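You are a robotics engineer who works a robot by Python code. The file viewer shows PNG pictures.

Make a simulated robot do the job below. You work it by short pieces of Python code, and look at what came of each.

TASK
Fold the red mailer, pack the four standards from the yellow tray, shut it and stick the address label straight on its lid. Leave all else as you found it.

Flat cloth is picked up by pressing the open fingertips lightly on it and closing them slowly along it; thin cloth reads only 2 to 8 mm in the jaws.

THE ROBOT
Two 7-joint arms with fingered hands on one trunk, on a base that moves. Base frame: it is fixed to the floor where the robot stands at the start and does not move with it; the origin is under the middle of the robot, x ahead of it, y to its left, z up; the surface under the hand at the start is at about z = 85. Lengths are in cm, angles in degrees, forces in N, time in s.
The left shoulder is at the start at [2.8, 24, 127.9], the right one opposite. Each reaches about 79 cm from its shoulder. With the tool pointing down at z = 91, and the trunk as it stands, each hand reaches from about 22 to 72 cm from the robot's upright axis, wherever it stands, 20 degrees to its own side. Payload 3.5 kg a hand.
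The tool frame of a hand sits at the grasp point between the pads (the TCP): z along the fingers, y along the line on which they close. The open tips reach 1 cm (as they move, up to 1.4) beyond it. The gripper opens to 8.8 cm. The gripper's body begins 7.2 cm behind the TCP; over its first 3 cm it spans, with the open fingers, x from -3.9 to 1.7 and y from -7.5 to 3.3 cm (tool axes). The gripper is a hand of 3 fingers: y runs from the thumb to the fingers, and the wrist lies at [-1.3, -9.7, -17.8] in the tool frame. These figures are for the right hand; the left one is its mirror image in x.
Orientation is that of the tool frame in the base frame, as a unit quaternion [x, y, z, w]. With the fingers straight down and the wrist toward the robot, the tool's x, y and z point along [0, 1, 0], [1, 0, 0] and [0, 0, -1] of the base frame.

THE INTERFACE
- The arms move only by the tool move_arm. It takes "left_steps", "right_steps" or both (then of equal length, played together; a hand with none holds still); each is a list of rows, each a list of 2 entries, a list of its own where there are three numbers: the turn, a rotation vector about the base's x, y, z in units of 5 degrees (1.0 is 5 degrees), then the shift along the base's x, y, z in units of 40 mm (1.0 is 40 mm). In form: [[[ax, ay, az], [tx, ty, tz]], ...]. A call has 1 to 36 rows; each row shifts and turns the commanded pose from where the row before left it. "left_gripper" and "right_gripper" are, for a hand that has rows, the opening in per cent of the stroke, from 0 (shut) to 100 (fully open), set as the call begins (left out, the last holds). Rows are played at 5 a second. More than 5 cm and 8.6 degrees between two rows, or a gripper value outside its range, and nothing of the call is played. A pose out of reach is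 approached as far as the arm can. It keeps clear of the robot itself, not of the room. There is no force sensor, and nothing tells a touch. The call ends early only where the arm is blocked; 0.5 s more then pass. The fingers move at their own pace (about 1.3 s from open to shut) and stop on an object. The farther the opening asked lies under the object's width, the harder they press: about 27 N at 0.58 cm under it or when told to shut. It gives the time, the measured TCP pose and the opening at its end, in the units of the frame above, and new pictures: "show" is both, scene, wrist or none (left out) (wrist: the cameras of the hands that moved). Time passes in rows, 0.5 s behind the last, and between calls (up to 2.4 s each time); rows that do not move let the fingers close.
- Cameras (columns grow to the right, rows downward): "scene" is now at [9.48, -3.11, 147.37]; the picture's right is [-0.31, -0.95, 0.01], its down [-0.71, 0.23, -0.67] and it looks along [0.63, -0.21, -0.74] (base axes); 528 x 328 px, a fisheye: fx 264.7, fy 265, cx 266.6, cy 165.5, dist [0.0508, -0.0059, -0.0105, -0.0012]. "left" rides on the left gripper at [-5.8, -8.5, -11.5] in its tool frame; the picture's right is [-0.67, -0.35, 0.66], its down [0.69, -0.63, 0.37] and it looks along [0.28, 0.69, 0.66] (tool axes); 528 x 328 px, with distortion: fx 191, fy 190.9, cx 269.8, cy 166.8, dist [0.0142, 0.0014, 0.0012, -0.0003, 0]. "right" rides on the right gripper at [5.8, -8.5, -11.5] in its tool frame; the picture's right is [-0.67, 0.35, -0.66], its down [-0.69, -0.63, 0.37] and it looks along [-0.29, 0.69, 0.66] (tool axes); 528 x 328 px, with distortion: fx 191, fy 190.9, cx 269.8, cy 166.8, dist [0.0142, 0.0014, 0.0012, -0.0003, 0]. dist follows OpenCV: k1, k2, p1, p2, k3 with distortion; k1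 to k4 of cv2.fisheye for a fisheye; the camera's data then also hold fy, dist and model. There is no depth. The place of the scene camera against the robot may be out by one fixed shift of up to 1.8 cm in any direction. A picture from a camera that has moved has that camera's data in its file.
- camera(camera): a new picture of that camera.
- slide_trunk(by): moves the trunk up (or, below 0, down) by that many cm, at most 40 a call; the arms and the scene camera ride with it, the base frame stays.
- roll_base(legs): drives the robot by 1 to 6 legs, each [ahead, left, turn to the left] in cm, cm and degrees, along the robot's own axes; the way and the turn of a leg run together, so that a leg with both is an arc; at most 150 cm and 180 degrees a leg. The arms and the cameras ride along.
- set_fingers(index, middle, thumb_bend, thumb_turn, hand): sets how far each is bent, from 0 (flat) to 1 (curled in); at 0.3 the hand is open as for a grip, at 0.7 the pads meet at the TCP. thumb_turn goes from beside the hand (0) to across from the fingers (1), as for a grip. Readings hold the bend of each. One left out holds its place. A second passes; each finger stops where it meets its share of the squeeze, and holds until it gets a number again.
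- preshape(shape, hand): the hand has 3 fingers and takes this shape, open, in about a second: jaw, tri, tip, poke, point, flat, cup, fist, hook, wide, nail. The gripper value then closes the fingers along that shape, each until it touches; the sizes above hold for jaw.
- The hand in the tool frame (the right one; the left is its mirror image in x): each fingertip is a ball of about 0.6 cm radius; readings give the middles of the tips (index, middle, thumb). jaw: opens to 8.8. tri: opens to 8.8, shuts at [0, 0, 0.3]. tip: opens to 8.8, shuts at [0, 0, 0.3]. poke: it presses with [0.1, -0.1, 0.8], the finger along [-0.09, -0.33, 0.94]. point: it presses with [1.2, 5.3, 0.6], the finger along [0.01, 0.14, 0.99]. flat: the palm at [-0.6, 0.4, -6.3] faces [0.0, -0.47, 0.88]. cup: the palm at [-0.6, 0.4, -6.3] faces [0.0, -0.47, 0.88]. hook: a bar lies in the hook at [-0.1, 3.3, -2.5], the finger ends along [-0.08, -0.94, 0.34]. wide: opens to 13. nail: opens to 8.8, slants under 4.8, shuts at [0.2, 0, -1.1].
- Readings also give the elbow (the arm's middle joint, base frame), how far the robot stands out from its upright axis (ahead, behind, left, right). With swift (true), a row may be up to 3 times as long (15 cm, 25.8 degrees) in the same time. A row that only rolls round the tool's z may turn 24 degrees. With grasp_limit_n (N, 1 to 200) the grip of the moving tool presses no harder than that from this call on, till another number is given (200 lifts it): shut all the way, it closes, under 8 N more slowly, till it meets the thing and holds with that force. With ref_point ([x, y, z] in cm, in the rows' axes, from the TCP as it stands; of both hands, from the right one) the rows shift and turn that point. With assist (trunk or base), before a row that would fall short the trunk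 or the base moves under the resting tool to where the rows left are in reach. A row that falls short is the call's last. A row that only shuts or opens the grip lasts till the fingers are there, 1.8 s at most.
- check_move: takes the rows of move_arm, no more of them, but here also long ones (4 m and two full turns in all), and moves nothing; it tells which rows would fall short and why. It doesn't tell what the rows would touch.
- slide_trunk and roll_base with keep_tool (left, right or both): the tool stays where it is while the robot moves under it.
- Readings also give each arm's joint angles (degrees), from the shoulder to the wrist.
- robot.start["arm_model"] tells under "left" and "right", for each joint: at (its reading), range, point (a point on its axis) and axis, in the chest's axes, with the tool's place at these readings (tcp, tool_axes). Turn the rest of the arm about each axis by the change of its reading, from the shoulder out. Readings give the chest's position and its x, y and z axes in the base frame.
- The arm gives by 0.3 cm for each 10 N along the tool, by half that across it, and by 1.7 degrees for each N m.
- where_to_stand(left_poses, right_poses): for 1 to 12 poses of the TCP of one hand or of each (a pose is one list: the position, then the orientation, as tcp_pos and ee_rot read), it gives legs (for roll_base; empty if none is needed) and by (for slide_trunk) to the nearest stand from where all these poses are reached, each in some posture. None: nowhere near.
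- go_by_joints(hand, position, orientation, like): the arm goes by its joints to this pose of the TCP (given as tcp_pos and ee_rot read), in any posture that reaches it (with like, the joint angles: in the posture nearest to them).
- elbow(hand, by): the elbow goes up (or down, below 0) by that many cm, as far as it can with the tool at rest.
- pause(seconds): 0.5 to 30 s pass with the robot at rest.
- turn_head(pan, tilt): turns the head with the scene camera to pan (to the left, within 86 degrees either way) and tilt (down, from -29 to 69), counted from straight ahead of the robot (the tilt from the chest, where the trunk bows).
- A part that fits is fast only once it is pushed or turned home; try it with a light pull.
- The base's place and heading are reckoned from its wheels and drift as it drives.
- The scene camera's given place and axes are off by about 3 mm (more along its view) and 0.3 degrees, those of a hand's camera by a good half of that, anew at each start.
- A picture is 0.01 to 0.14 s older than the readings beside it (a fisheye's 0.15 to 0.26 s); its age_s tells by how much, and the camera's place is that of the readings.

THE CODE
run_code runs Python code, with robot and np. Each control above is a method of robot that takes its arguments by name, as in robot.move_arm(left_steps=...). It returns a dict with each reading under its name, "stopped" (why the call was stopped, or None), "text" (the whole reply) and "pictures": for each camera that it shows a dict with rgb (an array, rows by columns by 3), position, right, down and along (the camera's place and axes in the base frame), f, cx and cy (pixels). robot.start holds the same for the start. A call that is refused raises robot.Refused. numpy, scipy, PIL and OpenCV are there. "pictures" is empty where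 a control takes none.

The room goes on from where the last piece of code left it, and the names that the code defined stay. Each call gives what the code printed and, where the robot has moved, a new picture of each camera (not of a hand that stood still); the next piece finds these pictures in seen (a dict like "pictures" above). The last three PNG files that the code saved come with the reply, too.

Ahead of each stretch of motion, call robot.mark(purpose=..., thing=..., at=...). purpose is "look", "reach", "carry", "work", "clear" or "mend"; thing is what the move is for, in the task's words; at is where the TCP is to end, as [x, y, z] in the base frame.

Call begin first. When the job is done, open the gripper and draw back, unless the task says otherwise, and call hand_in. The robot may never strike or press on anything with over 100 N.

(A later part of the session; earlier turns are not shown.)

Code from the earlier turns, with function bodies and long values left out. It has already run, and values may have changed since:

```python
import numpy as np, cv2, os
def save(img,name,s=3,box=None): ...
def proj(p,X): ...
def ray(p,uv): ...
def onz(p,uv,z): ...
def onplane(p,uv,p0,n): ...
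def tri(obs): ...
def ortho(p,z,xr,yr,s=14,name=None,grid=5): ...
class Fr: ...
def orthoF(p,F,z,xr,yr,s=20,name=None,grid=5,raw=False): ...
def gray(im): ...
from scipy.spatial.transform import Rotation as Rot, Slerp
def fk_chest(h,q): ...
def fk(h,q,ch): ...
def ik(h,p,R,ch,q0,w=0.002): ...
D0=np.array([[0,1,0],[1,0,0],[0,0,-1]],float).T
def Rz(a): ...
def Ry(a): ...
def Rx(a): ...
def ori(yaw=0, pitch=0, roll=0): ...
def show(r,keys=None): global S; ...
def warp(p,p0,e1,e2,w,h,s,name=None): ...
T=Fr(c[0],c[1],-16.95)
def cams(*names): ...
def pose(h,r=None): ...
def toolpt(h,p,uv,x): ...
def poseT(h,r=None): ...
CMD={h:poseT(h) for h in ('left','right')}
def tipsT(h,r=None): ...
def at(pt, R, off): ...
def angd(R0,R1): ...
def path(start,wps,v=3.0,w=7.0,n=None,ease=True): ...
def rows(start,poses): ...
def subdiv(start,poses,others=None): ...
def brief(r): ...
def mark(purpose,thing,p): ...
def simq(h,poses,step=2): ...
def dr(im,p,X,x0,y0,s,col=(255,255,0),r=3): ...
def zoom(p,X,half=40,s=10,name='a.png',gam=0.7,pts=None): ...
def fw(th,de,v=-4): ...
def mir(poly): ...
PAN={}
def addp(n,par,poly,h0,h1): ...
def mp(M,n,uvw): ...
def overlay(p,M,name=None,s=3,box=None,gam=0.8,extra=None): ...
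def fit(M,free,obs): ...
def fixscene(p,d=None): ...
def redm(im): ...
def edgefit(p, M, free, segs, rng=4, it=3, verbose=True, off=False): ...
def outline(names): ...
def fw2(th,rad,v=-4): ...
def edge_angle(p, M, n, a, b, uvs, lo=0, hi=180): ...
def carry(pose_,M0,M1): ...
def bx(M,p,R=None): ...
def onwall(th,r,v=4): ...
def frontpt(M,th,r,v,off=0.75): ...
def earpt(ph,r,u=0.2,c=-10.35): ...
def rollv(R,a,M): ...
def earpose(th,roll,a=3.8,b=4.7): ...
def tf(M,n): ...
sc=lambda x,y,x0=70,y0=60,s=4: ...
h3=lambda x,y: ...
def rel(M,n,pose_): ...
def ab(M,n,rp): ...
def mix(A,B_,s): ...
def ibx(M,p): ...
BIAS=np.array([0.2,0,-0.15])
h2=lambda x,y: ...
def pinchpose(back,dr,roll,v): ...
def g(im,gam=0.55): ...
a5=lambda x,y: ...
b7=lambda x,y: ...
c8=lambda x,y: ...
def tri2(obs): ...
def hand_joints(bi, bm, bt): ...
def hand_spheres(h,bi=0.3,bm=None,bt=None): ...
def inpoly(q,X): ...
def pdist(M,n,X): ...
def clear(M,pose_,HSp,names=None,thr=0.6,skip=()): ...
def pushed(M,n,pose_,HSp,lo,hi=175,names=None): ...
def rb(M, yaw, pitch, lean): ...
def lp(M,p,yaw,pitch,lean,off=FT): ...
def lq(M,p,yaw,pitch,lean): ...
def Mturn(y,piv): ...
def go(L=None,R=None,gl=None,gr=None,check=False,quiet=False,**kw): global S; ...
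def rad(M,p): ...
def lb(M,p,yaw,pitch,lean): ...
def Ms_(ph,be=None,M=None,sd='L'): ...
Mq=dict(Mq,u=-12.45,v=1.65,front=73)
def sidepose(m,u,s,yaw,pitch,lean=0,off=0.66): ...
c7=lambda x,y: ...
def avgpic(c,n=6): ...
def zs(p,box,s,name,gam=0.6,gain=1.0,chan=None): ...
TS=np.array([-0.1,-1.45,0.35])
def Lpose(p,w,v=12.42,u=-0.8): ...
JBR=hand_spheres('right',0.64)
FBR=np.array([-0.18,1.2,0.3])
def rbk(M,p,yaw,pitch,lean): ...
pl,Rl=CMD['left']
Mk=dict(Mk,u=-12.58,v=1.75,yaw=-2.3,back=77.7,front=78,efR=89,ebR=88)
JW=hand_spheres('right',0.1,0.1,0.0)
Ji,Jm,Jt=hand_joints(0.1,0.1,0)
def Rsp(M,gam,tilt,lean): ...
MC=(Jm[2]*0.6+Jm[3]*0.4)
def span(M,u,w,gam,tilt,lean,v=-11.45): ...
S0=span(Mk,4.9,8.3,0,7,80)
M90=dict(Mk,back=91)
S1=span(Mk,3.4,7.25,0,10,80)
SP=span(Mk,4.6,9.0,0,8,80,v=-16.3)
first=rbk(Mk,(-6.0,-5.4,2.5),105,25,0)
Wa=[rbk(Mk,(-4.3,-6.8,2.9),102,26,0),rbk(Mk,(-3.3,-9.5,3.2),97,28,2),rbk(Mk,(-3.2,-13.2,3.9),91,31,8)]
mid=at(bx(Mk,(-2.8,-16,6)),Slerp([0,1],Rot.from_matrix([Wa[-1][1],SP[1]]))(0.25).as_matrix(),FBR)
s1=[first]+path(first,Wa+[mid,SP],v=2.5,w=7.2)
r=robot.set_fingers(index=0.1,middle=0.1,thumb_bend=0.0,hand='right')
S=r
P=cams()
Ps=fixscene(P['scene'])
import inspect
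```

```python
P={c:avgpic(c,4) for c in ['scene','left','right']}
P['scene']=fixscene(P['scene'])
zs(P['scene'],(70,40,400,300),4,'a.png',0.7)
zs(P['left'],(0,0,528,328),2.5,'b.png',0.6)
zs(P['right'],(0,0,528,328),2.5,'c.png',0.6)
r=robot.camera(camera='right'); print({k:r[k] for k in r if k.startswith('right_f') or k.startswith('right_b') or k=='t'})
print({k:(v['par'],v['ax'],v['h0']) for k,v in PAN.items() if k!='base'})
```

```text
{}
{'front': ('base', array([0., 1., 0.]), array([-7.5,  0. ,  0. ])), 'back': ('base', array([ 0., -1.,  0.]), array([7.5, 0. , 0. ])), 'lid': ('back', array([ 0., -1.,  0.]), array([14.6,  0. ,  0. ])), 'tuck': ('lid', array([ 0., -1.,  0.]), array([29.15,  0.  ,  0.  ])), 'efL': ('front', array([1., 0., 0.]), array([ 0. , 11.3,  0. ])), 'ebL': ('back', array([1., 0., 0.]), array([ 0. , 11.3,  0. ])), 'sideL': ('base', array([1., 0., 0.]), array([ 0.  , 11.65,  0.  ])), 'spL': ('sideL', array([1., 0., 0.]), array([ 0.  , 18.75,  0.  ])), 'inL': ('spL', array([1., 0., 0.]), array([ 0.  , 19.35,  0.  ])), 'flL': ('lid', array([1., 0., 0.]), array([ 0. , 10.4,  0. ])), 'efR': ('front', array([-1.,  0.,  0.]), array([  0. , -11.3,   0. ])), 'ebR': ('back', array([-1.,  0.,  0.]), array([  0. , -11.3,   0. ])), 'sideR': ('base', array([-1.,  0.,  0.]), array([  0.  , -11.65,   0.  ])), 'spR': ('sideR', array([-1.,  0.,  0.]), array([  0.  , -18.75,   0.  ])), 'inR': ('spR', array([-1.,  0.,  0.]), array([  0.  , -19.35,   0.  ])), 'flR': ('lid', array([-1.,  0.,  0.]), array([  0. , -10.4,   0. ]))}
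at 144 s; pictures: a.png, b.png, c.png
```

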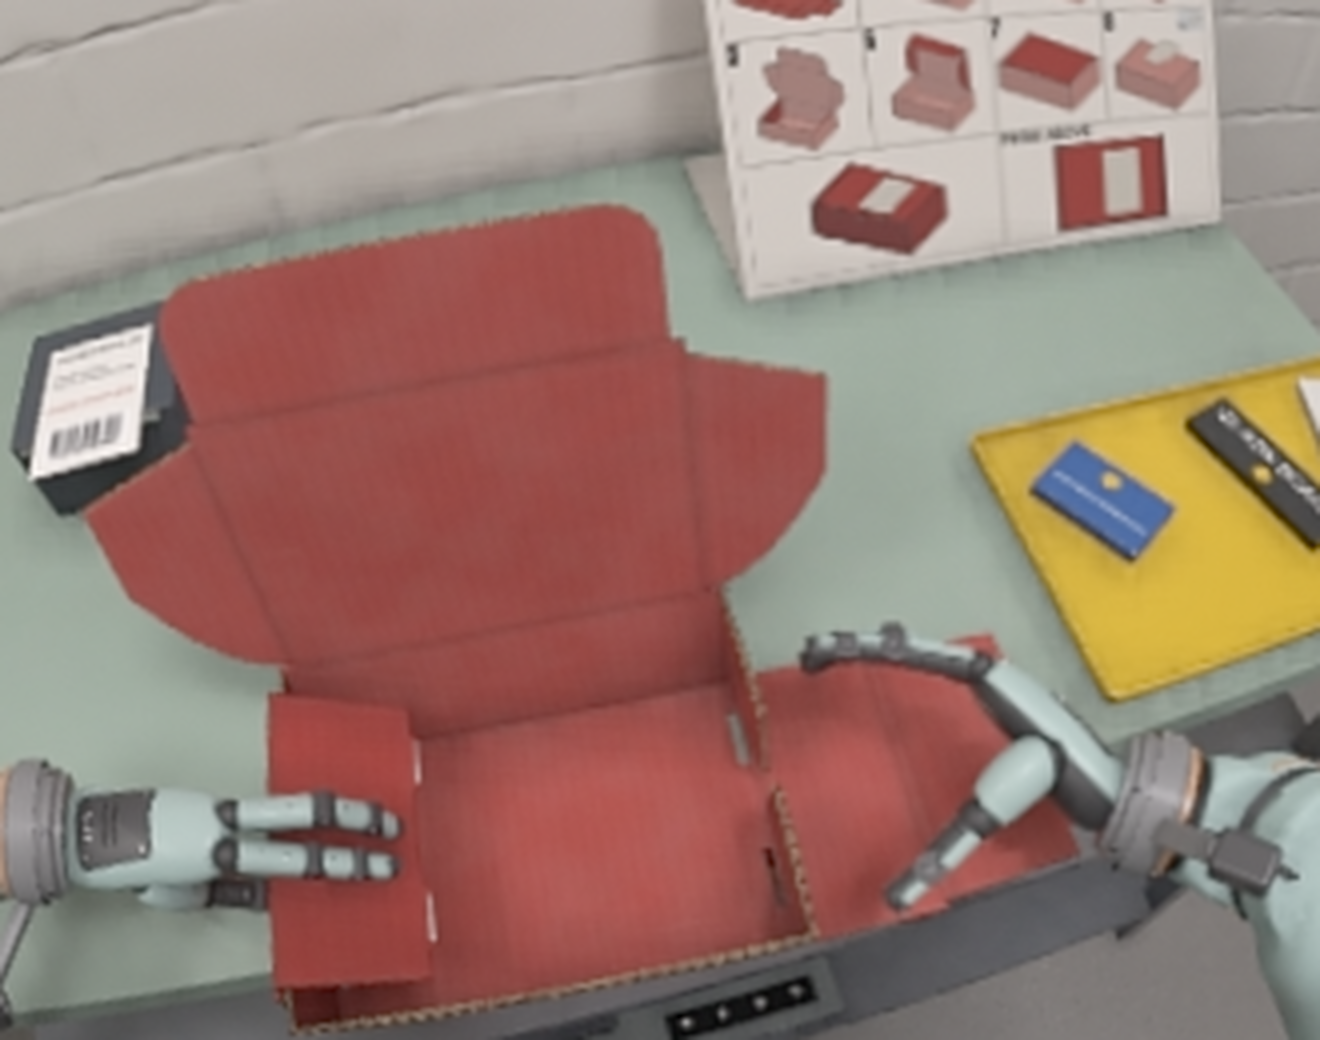

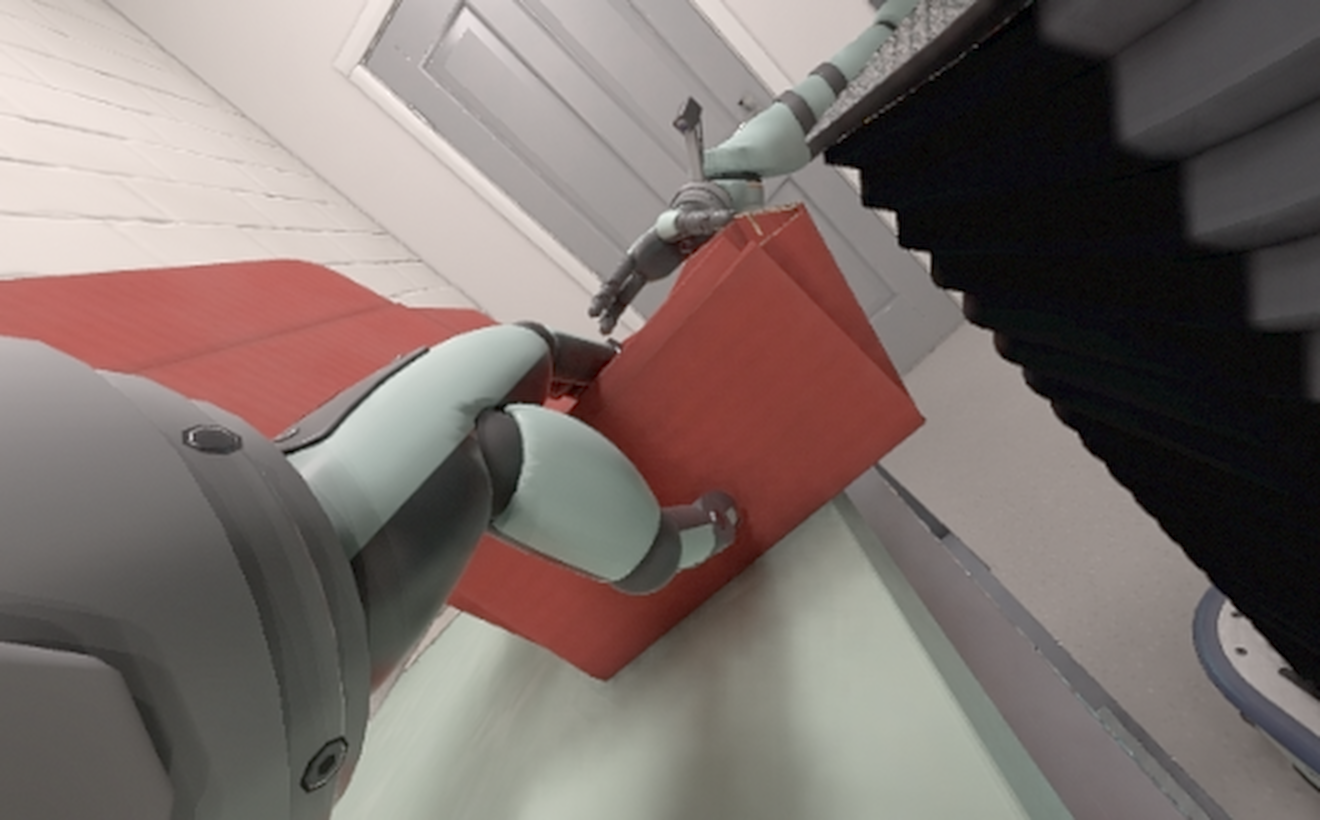

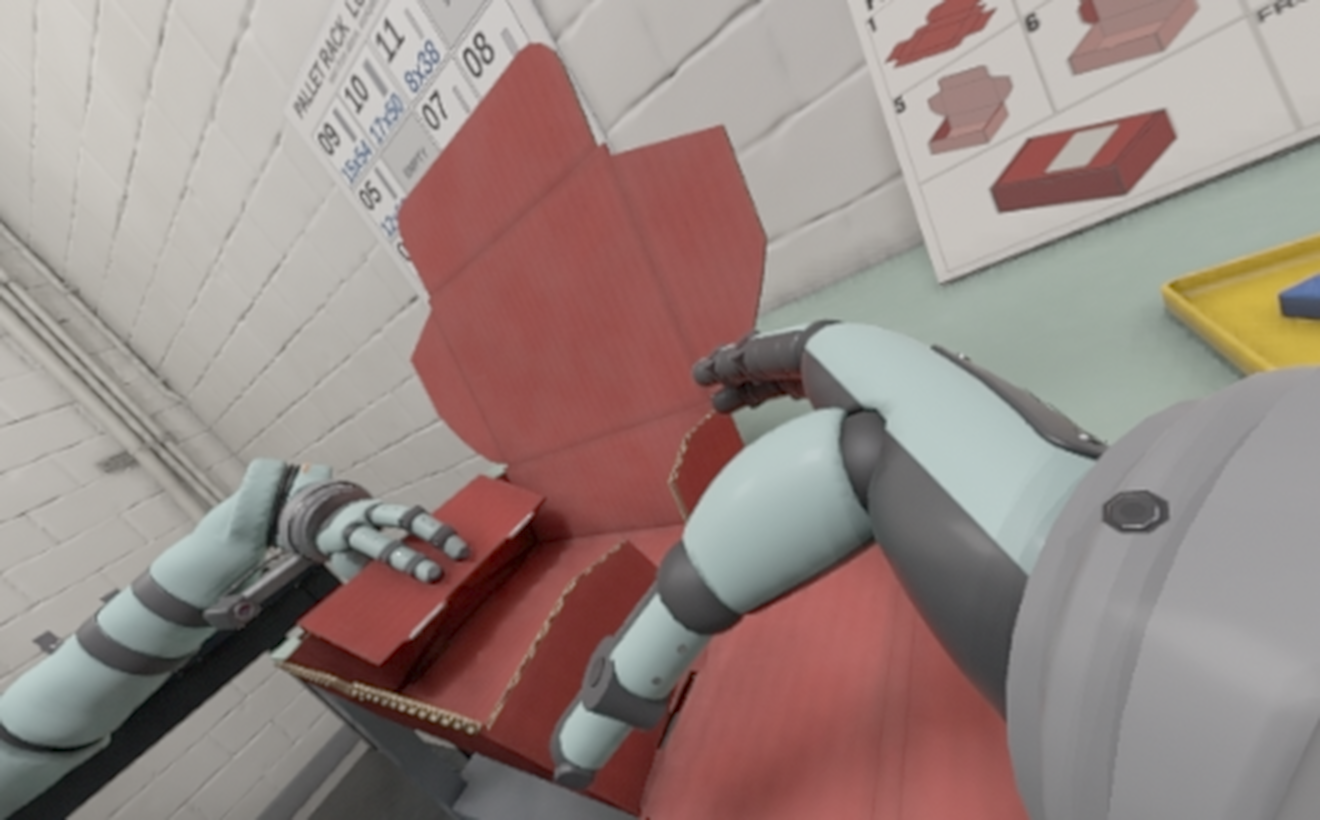

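```python
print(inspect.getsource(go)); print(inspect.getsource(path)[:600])
r=robot.camera(camera='right'); print(r.keys()); print(r['text'])
print(CMD); print(D0)
for n in PAN: print(n,PAN[n]['poly'][:,:2].round(2).tolist())
```

```text
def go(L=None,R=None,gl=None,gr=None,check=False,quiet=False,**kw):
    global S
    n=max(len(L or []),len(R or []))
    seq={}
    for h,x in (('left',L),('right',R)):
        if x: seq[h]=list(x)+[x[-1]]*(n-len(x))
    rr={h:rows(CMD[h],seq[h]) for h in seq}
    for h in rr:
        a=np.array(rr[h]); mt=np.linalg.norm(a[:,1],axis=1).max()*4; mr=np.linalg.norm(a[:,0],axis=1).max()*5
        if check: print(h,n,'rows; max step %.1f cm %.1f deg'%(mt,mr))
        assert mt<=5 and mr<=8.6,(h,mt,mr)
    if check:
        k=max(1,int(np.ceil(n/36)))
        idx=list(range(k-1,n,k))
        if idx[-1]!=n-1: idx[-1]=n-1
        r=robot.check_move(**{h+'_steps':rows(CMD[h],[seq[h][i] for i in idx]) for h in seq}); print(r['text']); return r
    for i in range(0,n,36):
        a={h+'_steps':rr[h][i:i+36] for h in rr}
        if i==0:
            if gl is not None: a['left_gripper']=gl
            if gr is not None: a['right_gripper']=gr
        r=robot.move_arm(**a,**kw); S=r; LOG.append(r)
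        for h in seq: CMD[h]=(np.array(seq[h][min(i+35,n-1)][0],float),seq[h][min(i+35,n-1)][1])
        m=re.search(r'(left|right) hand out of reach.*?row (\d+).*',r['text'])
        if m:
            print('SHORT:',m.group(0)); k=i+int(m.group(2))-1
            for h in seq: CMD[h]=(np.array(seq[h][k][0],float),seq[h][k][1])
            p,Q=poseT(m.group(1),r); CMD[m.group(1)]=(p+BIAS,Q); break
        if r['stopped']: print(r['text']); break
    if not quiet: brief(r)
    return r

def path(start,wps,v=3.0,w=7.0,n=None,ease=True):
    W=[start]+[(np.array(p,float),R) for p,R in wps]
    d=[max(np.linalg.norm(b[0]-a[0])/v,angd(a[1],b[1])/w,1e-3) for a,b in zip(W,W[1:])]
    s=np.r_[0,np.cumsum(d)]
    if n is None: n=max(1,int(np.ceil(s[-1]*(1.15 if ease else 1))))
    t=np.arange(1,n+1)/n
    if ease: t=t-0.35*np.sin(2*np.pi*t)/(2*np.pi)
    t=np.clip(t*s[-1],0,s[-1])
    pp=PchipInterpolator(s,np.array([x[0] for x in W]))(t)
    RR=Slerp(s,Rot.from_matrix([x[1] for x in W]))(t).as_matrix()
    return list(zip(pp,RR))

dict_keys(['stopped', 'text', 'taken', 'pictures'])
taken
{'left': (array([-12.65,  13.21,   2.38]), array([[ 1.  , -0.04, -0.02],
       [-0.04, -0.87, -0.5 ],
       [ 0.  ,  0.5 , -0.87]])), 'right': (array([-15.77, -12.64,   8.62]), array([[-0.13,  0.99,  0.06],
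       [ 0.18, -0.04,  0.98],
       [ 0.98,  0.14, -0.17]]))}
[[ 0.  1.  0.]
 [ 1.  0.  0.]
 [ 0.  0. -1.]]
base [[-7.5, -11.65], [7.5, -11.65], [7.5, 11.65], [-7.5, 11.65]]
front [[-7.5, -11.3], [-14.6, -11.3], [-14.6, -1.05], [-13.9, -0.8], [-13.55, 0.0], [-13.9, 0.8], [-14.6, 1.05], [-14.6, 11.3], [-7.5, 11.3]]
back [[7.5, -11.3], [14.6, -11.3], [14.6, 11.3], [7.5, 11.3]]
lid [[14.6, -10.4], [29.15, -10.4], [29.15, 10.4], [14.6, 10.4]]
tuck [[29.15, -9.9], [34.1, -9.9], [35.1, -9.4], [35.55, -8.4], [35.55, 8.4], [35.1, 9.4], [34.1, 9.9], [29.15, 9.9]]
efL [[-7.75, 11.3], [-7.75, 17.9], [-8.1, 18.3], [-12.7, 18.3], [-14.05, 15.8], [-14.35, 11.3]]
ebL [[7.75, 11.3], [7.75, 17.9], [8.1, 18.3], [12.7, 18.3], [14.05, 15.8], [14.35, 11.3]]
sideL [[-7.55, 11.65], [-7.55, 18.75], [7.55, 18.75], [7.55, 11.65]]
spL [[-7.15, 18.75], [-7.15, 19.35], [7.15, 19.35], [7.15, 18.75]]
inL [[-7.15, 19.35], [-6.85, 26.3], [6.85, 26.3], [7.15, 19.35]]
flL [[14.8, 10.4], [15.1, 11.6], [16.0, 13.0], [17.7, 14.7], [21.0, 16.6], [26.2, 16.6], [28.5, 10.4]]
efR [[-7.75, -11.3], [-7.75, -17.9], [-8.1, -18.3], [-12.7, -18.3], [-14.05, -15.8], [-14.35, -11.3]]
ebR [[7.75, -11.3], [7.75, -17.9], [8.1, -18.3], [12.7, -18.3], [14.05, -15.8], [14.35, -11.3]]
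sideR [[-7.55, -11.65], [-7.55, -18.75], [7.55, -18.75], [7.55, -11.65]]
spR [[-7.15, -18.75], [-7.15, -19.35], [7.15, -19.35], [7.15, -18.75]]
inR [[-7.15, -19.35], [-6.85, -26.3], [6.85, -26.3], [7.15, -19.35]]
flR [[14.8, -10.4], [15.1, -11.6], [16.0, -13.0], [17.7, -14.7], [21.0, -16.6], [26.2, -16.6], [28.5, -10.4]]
at 144 s; pictures: none, as the robot has not moved
```

```python
r=robot.pause(seconds=0.5); S=r; brief(r); print(r['right_fingertips'])
tp=tipsT('right'); print([ibx(Mk,t).round(2) for t in tp])
pr=P['right']; pr=dict(pr); pr['rgb']=pr['rgb'].astype(np.uint8)
ps=dict(P['scene']); ps['rgb']=ps['rgb'].astype(np.uint8)
p,R=poseT('right'); J=hand_joints(*r['right_bend'][:3]); ex=[p+R@x for Jf in J for x in Jf]
overlay(ps,Mk,'a.png',4,(110,120,380,310),extra=ex)
overlay(pr,Mk,'b.png',3,(80,100,400,328),extra=ex)
print(J)
```

```text
t 144.9 stopped: None
left tcp [-12.58  13.     2.98] err [ 0.08 -0.21  0.6 ] ang 0.3 gap 4.98 q [ 11.  40. -15. 115. 125. -84. -42.]
    tips [[-13.77, 8.23, 5.85], [-11.92, 7.9, 5.85], [-13.08, 13.91, 2.74]] bend [0.24, 0.25, 0.61, 0.98]
right tcp [-15.85 -12.68   8.72] err [-0.09 -0.04  0.1 ] ang 0.4 gap 12.25 q [-24.  12.   2. 132. 106. -59.  22.]
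    tips [[-8.95, -13.89, 10.68], [-8.12, -13.7, 9.02], [-22.15, -13.06, 7.19]] bend [0.09, 0.1, 0.0, 1.0]
[[0.78, 7.16, -1.05], [-0.91, 7.73, -0.54], [-0.72, -6.43, -0.54]]
[array([  4.26, -15.48,  10.68]), array([  5.07, -15.26,   9.02]), array([ -8.97, -15.18,   7.19])]
(array([[ 1.1 ,  2.1 , -7.  ],
       [ 0.98,  5.08, -3.9 ],
       [ 0.9 ,  6.31, -2.39],
       [ 0.83,  7.16, -1.35]]), array([[-0.95,  2.4 , -7.1 ],
       [-0.95,  5.73, -3.8 ],
       [-0.93,  6.9 , -2.1 ],
       [-0.92,  7.62, -1.  ]]), array([[ 1. , -2.5, -8. ],
       [ 0.3, -5. , -5. ],
       [ 0. , -6.7, -2.3],
       [ 0. , -7.3, -1. ]]))
at 145 s; pictures: scene, right, a.png, b.png
```

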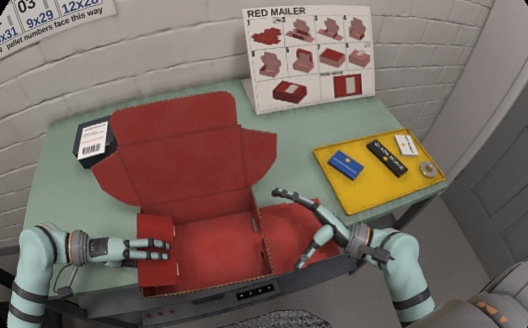

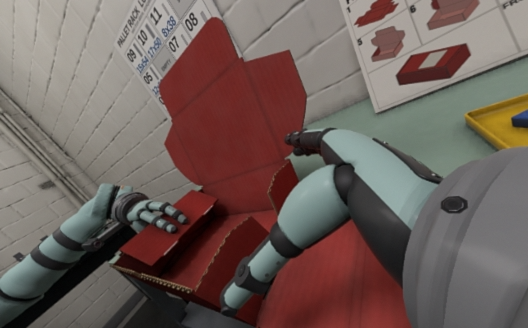

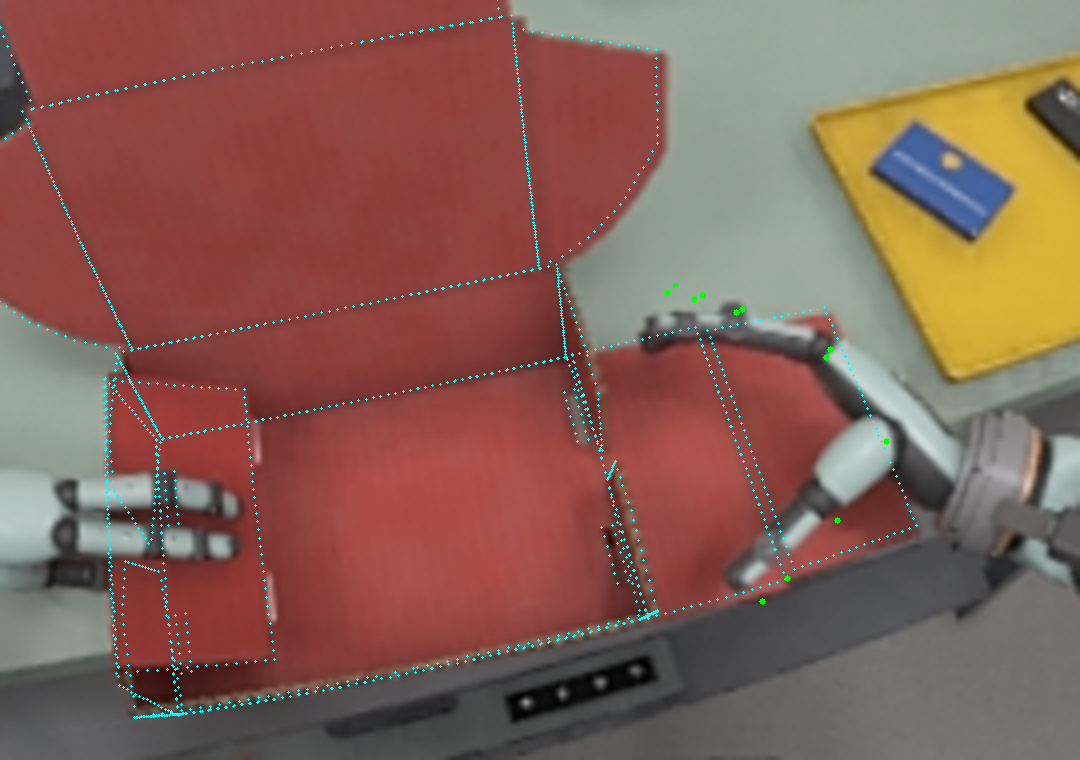

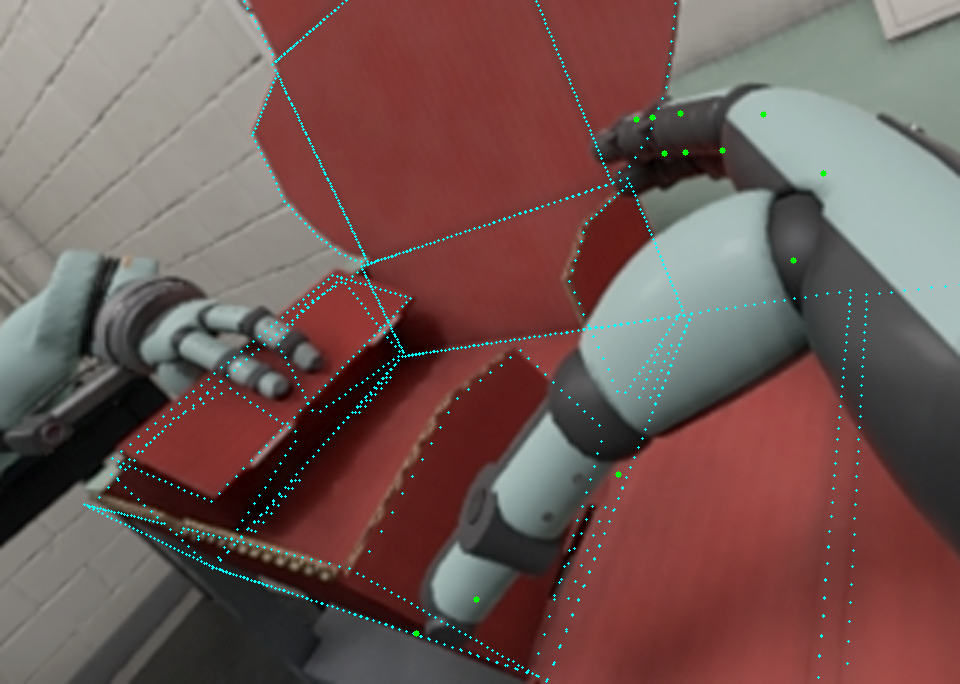

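```python
src=inspect.getsource(hand_joints)
src=src.replace("0.3:[(1.1,2.1,-7),(0.85,4.2","0.1:[(1.1,2.1,-7),(0.95,5.1,-3.8),(0.85,6.4,-2.2),(0.78,7.1,-0.98)],\n       0.3:[(1.1,2.1,-7),(0.85,4.2")
src=src.replace("0.3:[(-0.95,2.4,-7.1),(-0.95,5.2","0.1:[(-0.95,2.4,-7.1),(-0.95,5.9,-3.7),(-0.93,7.1,-1.85),(-0.91,7.73,-0.54)],\n       0.3:[(-0.95,2.4,-7.1),(-0.95,5.2")
src=src.replace("Th={0:[(1,-2.5,-8),(0.3,-5.0,-5.0),(0,-6.7,-2.3),(0,-7.3,-1.0)]","Th={0:[(1,-2.5,-8),(0.1,-4.6,-4.8),(-0.5,-6.0,-1.9),(-0.72,-6.43,-0.54)]")
exec(src); HJSRC=src
def u8(p): q=dict(p); q['rgb']=np.clip(p['rgb'],0,255).astype(np.uint8); return q
pr=u8(avgpic('right',4)); ps=u8(fixscene(avgpic('scene',4)))
p,R=poseT('right'); J=hand_joints(*S['right_bend'][:3]); ex=[p+R@x for Jf in J for x in Jf]
overlay(ps,Mk,'a.png',4,(110,120,380,310),extra=ex)
overlay(pr,Mk,'b.png',3,(80,100,400,328),extra=ex)
HS=hand_spheres('right',0.1,0.1,0.0)
MC=np.array([-0.93,7.3,-1.45])
def rep(M,ps_,HS_,thr=0.7):
    print(' tips',[ibx(M,ps_[0]+ps_[1]@np.array(t)).round(2).tolist() for t in S['right_fingertips']], clear(M,ps_,HS_,thr=thr))
M90=dict(Mk); M90['back']=89.5
for a in [(5.0,8.35,0,1,80),(4.8,8.1,0,0,80)]:
    print(a); rep(Mk,span(Mk,*a),HS)
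for a in [(3.5,7.3,0,-3,80),(3.5,7.3,0,3,80),(3.5,7.3,0,9,80),(3.5,7.3,0,9,75)]:
    print(a); rep(M90,span(Mk,*a),HS)
```

```text
(5.0, 8.35, 0, 1, 80)
 tips [[4.83, -10.76, 9.96], [5.43, -10.55, 8.22], [-8.73, -10.52, 8.16]] ['front/thumbD 0.41', 'ebR/middleD 0.24']
(4.8, 8.1, 0, 0, 80)
 tips [[4.66, -10.76, 9.71], [5.23, -10.55, 7.96], [-8.93, -10.52, 8.15]] ['front/thumbD 0.39', 'ebR/middleD -0.04']
(3.5, 7.3, 0, -3, 80)
 tips [[3.44, -10.76, 8.92], [3.92, -10.55, 7.14], [-10.21, -10.52, 8.07]] ['ebR/middleD -0.15']
(3.5, 7.3, 0, 3, 80)
 tips [[3.28, -10.76, 8.91], [3.94, -10.55, 7.18], [-10.21, -10.52, 6.63]] ['front/thumbD 0.16', 'efR/thumbM 0.28', 'ebR/middleD -0.14']
(3.5, 7.3, 0, 9, 80)
 tips [[3.11, -10.76, 8.87], [3.95, -10.55, 7.23], [-10.07, -10.52, 5.2]] ['front/thumbM 0.32', 'efR/thumbM 0.36', 'ebR/middleD -0.13']
(3.5, 7.3, 0, 9, 75)
 tips [[3.12, -10.62, 8.81], [3.96, -10.57, 7.15], [-10.06, -10.52, 5.12]] ['front/thumbM 0.30', 'efR/thumbM 0.32', 'ebR/middleD -0.15']
at 145 s; pictures: a.png, b.png
```

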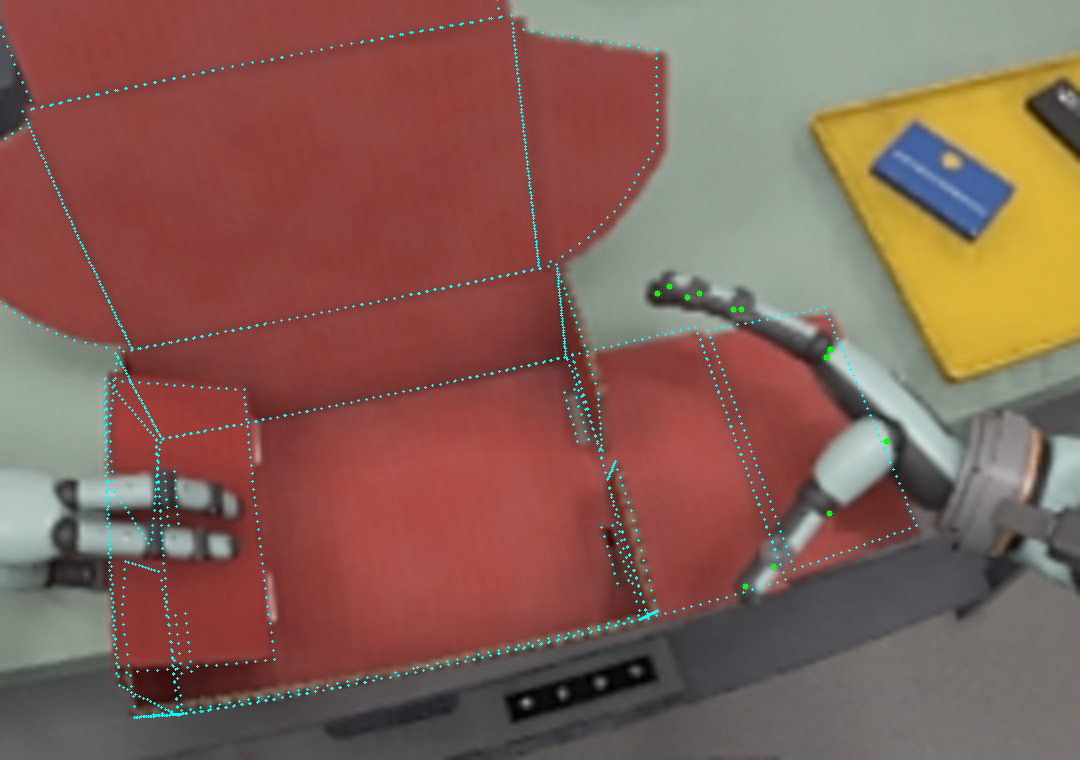

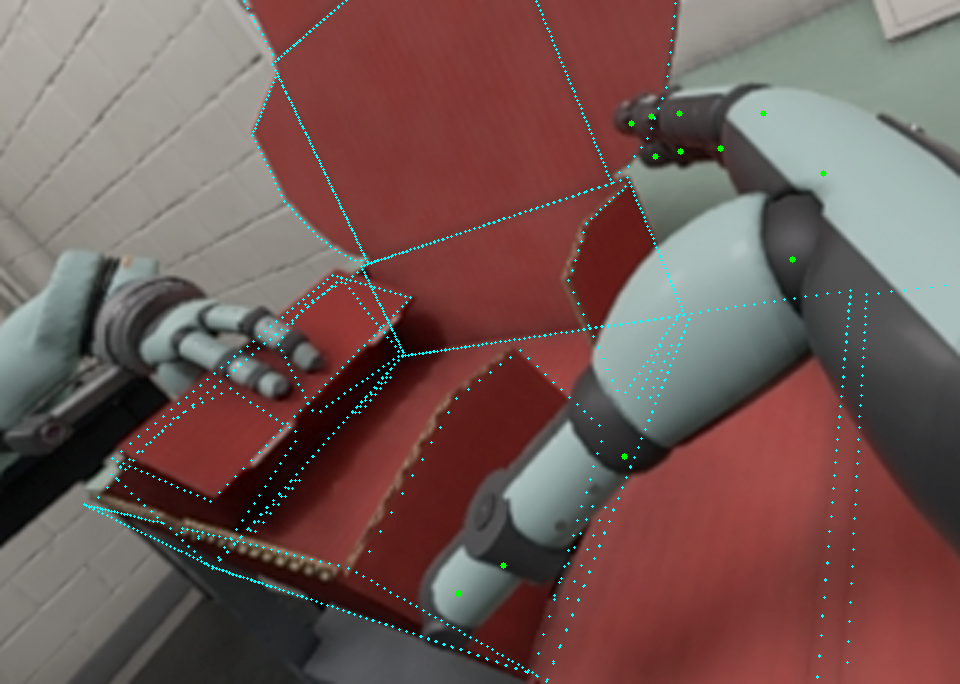

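```python
W=[span(Mk,5.0,8.6,0,1,80,v=-12.6),span(Mk,4.95,8.35,0,0.5,80),span(Mk,4.75,8.0,0,0,80),span(Mk,3.5,7.28,0,-3,80)]
P1=path(CMD['right'],W,v=0.9,w=3.5)
P2=path(W[-1],[span(Mk,3.45,7.25,0,3,80),span(Mk,3.45,7.25,0,9,80)],v=0.9,w=3.5)
PP=P1+P2
for i,q in enumerate(PP): print(i,ibx(Mk,q[0]+q[1]@MC).round(2),ibx(Mk,q[0]+q[1]@np.array([-.72,-6.43,-.54])).round(2),clear(Mk,q,HS,thr=0.3,skip=('ebR',)))
r=go(R=PP,check=True)
```

```text
0 [  4.8  -15.63   9.02] [ -8.83 -14.69   7.38] []
1 [  4.89 -15.05   9.02] [ -8.78 -14.12   7.65] []
2 [  4.97 -14.32   8.95] [ -8.72 -13.39   7.94] []
3 [  5.02 -13.45   8.8 ] [ -8.7  -12.51   8.2 ] []
4 [  5.   -12.52   8.59] [ -8.73 -11.58   8.41] []
5 [  4.95 -11.52   8.42] [ -8.78 -10.58   8.33] []
6 [  4.6  -11.45   7.85] [ -9.13 -10.52   8.02] ['front/thumbD 0.29']
7 [  4.07 -11.45   7.48] [ -9.66 -10.52   7.98] []
8 [  3.5  -11.45   7.28] [-10.21 -10.52   8.05] []
9 [  3.47 -11.45   7.26] [-10.26 -10.52   7.47] []
10 [  3.45 -11.45   7.25] [-10.26 -10.52   6.58] ['front/thumbM 0.21']
11 [  3.46 -11.45   7.25] [-10.19 -10.52   5.7 ] []
12 [  3.45 -11.45   7.25] [-10.12 -10.52   5.15] []
right 13 rows; max step 1.0 cm 3.7 deg
every row is in reach
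right fingertips at the last pose, as now bent (base frame): [[40.7, -38.1, 94.1], [41.5, -38.1, 92.4], [28.3, -33.4, 90.4]]
at 145 s; pictures: scene
```

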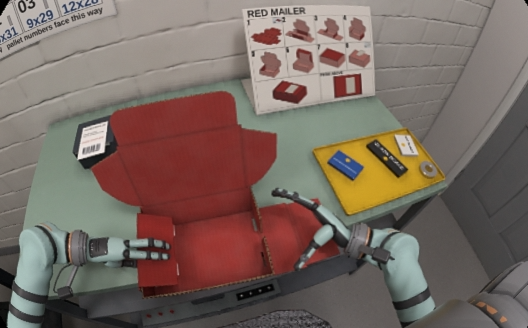

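```python
mark('work','red mailer: hold back and front walls upright',PP[-1][0])
r=go(R=PP)
def look(M=None,box=(110,120,380,310),rb_=(80,100,400,328)):
    global ps,pr,pl
    ps=u8(fixscene(avgpic('scene',4))); pr=u8(avgpic('right',4)); pl=u8(avgpic('left',4))
look()
m=edgefit(ps,dict(Mk,back=88),['back','lid'],outline(['tuck','flL','flR']),rng=10,it=5)
overlay(ps,m,'a.png',4,(110,90,380,310))
overlay(pr,m,'b.png',3,(40,40,400,328))
```

```text
t 147.9 stopped: None
left tcp [-12.58  13.01   2.98] err [ 0.07 -0.2   0.6 ] ang 0.3 gap 4.97 q [ 11.  40. -15. 115. 125. -84. -42.]
    tips [[-13.78, 8.24, 5.85], [-11.93, 7.91, 5.85], [-13.13, 13.75, 2.68]] bend [0.24, 0.25, 0.61, 0.98]
right tcp [-16.89  -7.97   6.92] err [-0.05 -0.02  0.16] ang 0.4 gap 12.22 q [-26.  13. -10. 132.  99. -48.  14.]
    tips [[-10.03, -9.17, 9.02], [-8.67, -9.52, 8.08], [-23.16, -8.35, 5.27]] bend [0.09, 0.06, 0.01, 1.0]
{'back': 82.66, 'lid': -2.24} n 99 rms 1.30 [0. 0. 0.]
at 148 s; pictures: scene, right, a.png, b.png
```

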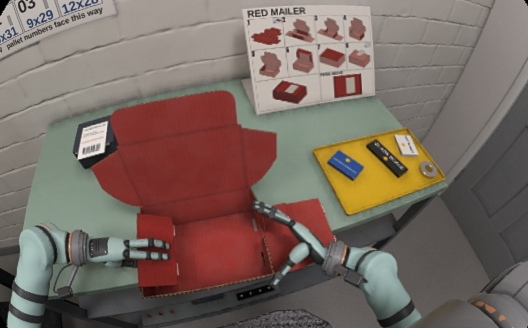

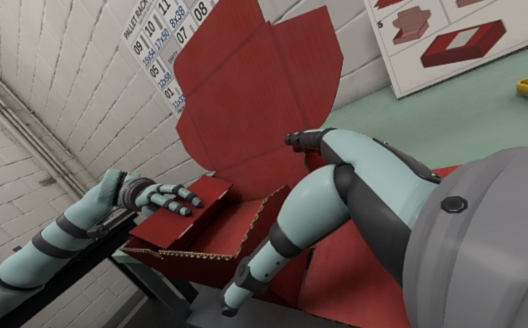

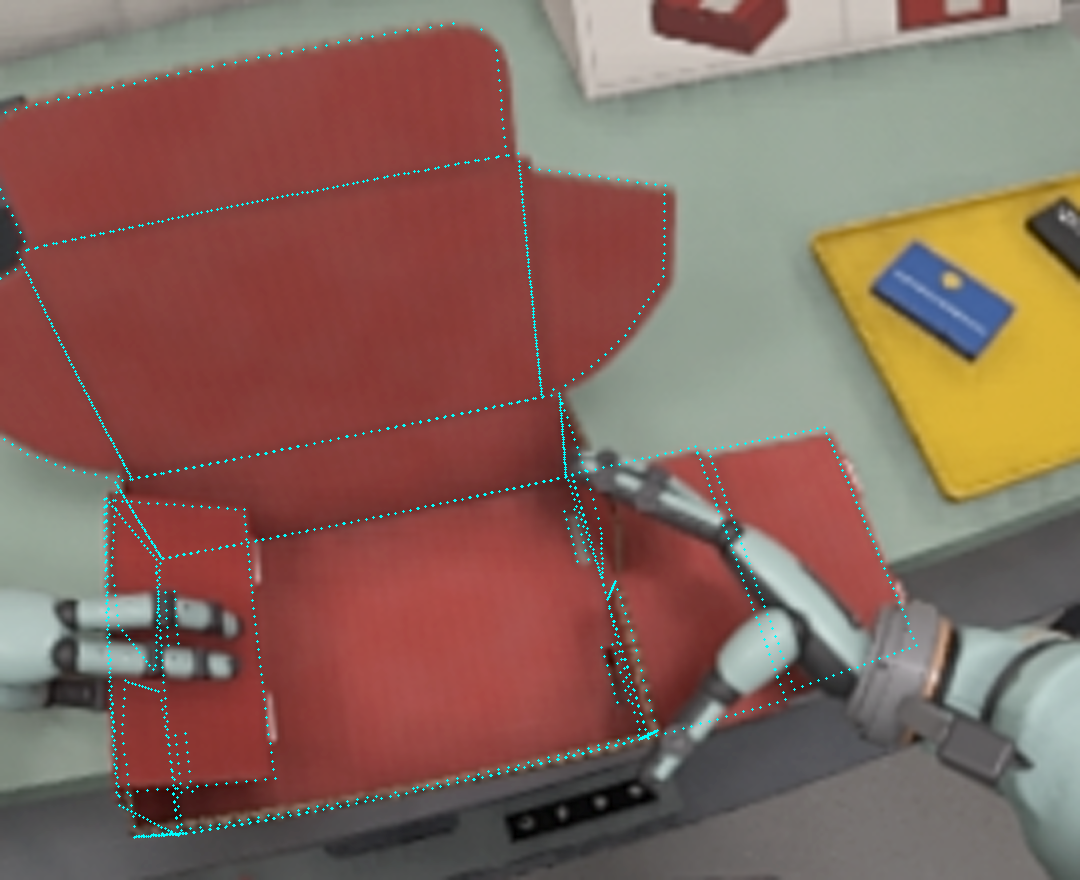

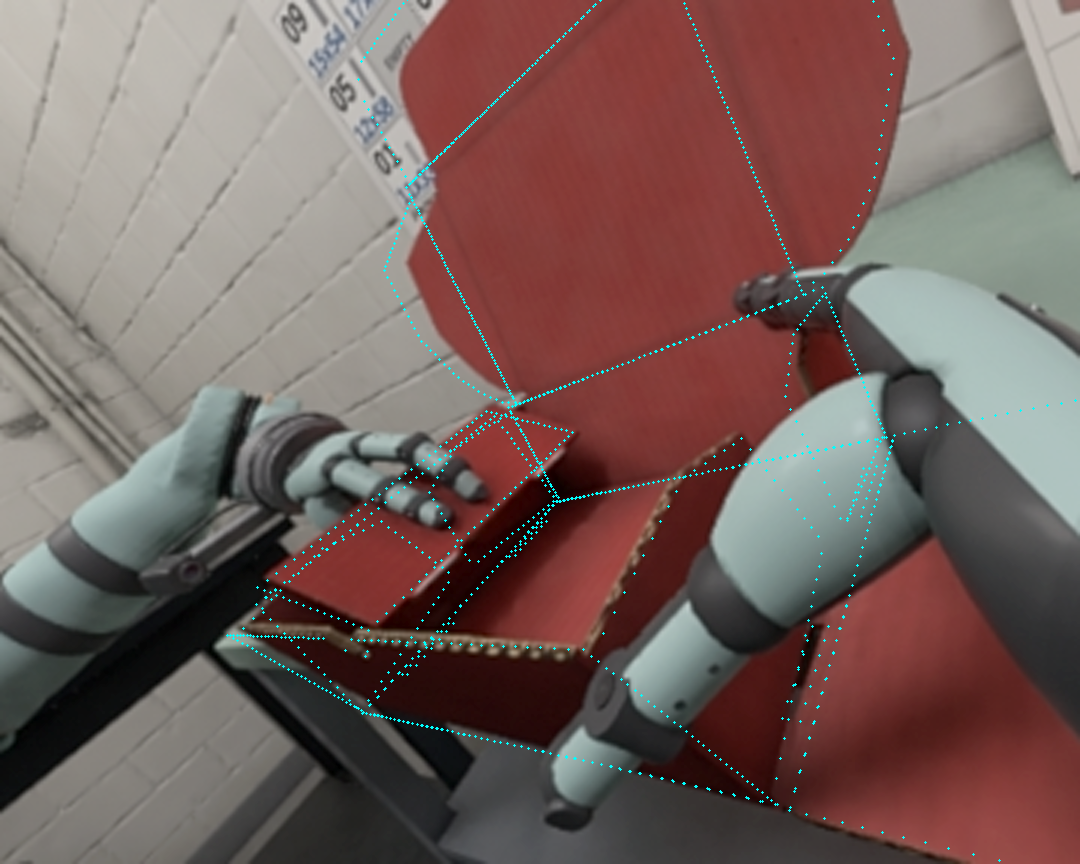

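```python
print(S['right_fingertips'],S['right_bend'])
m=edgefit(ps,dict(Mk,back=80),['u','v','yaw','back','lid'],outline(['tuck','flL','flR','inR','sideR']),rng=6,it=5)
m2=edgefit(pr,dict(m),['back','lid','v'],outline(['tuck','flL','flR']),rng=8,it=5)
zs(ps,(230,180,330,300),9,'a.png',0.7)
zs(pr,(250,100,400,220),8,'b.png',0.5)
zs(pl,(180,60,400,220),5,'c.png',0.6)
```

```text
[[0.78, 7.16, -1.05], [-0.4, 8.36, -1.14], [-0.72, -6.43, -0.54]] [0.09, 0.06, 0.01, 1.0]
{'u': -12.54, 'v': 1.7, 'yaw': -3.29, 'back': 84.35, 'lid': -4.31} n 148 rms 1.13 [0. 0. 0.]
{'back': 81.57, 'lid': -6.16, 'v': 1.48} n 86 rms 1.00 [0. 0. 0.]
at 148 s; pictures: a.png, b.png, c.png
```

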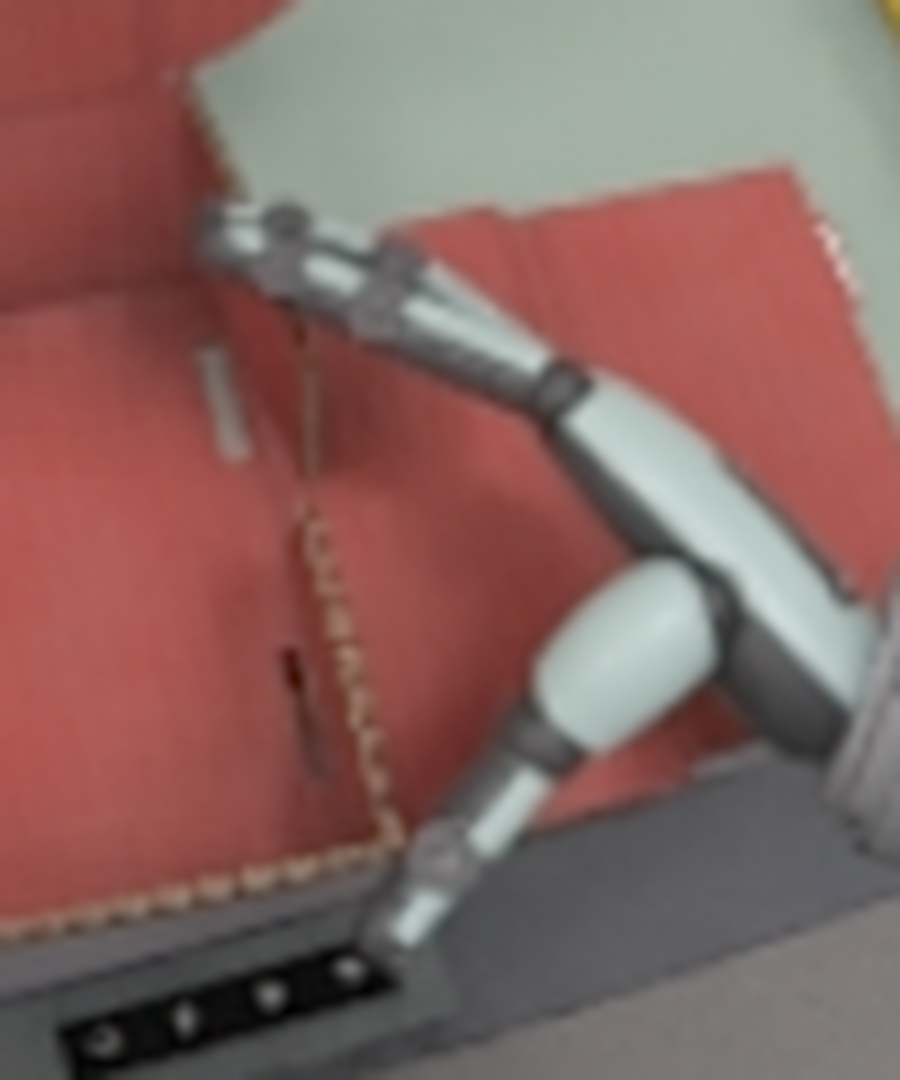

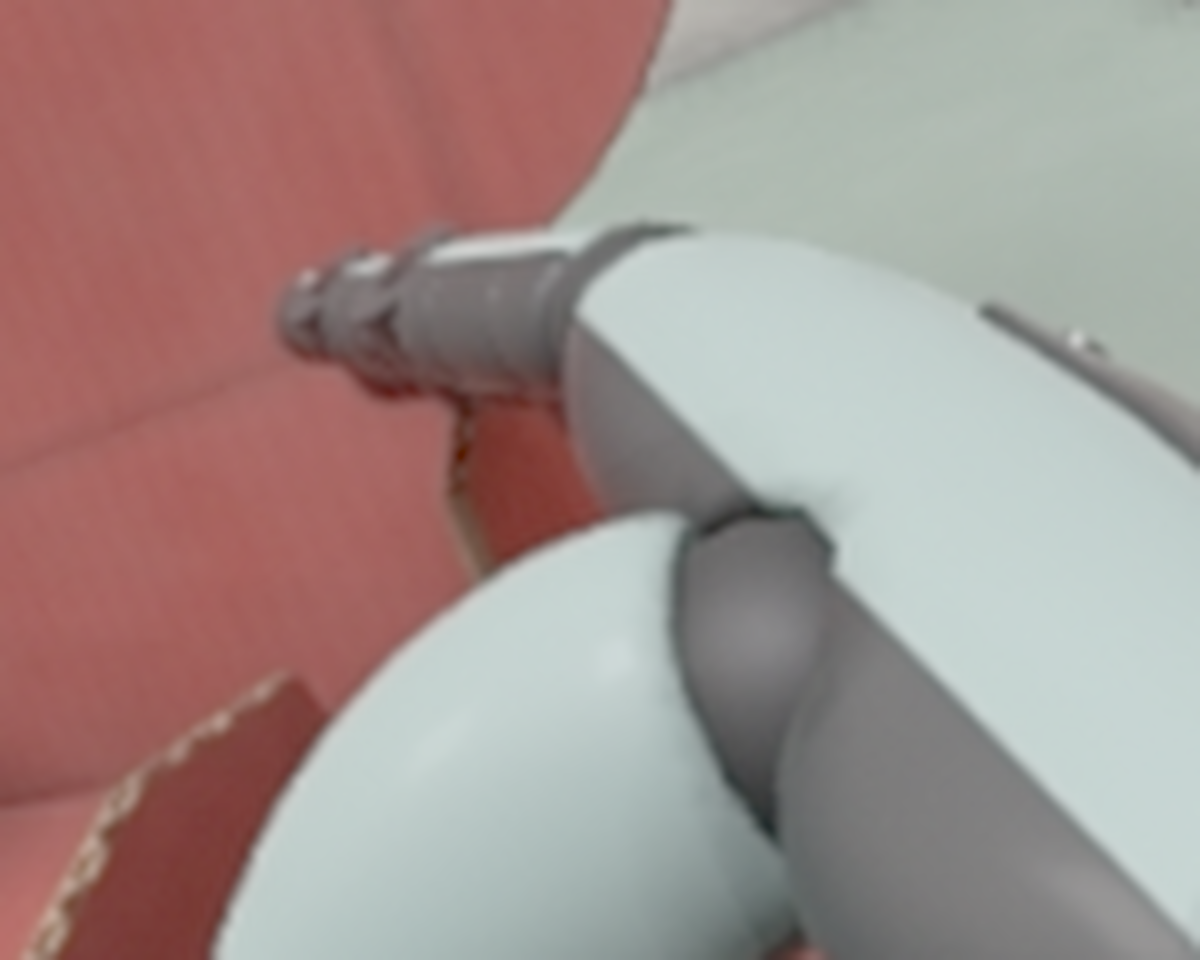

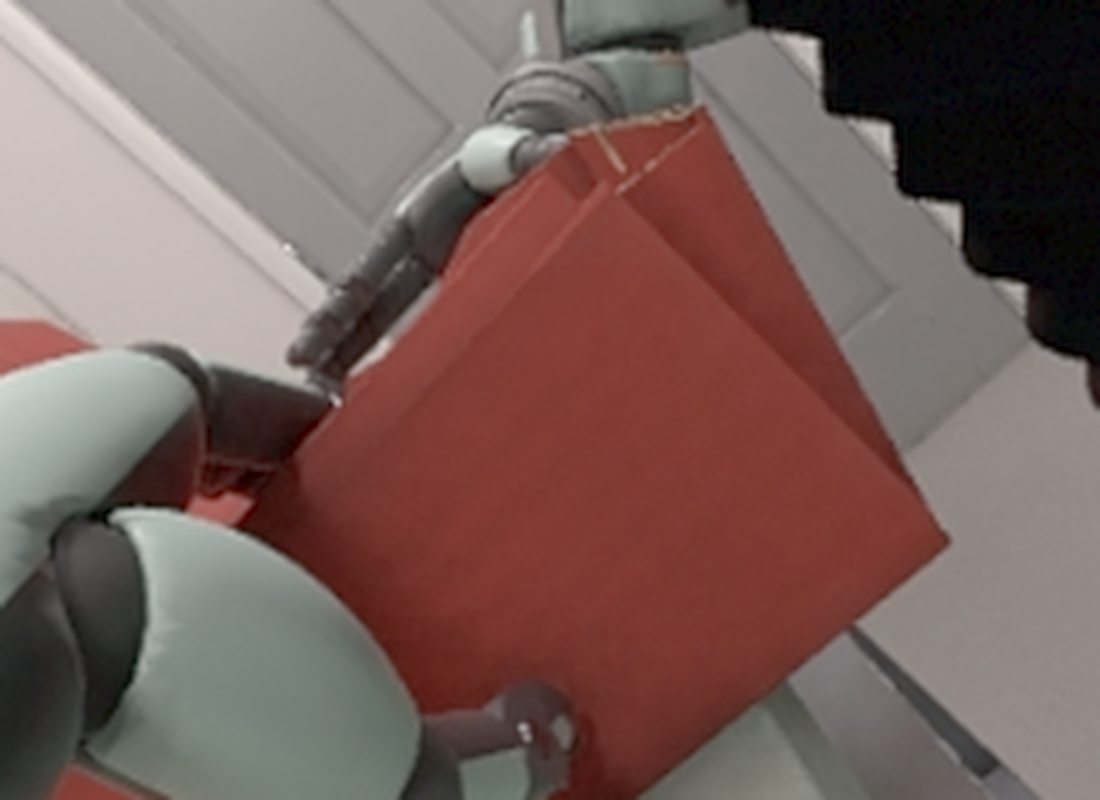

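```python
look()
print(ps.get('age_s'),pr.get('age_s'))
m=edgefit(ps,dict(Mk,back=80),['u','v','yaw','back','lid'],outline(['tuck','flL','flR','inR','sideR']),rng=6,it=5)
m2=edgefit(pr,dict(m),['back','lid','v'],outline(['tuck','flL','flR']),rng=8,it=5)
overlay(ps,m,'a.png',4,(80,80,380,310))
overlay(pr,m,'b.png',3,(40,0,400,328))
```

```text
0.232 0.025
{'u': -12.52, 'v': 1.73, 'yaw': -3.37, 'back': 81.63, 'lid': -5.53} n 149 rms 1.17 [0. 0. 0.]
{'back': 83.49, 'lid': -6.02, 'v': 1.63} n 85 rms 0.78 [0. 0. 0.]
at 148 s; pictures: a.png, b.png
```

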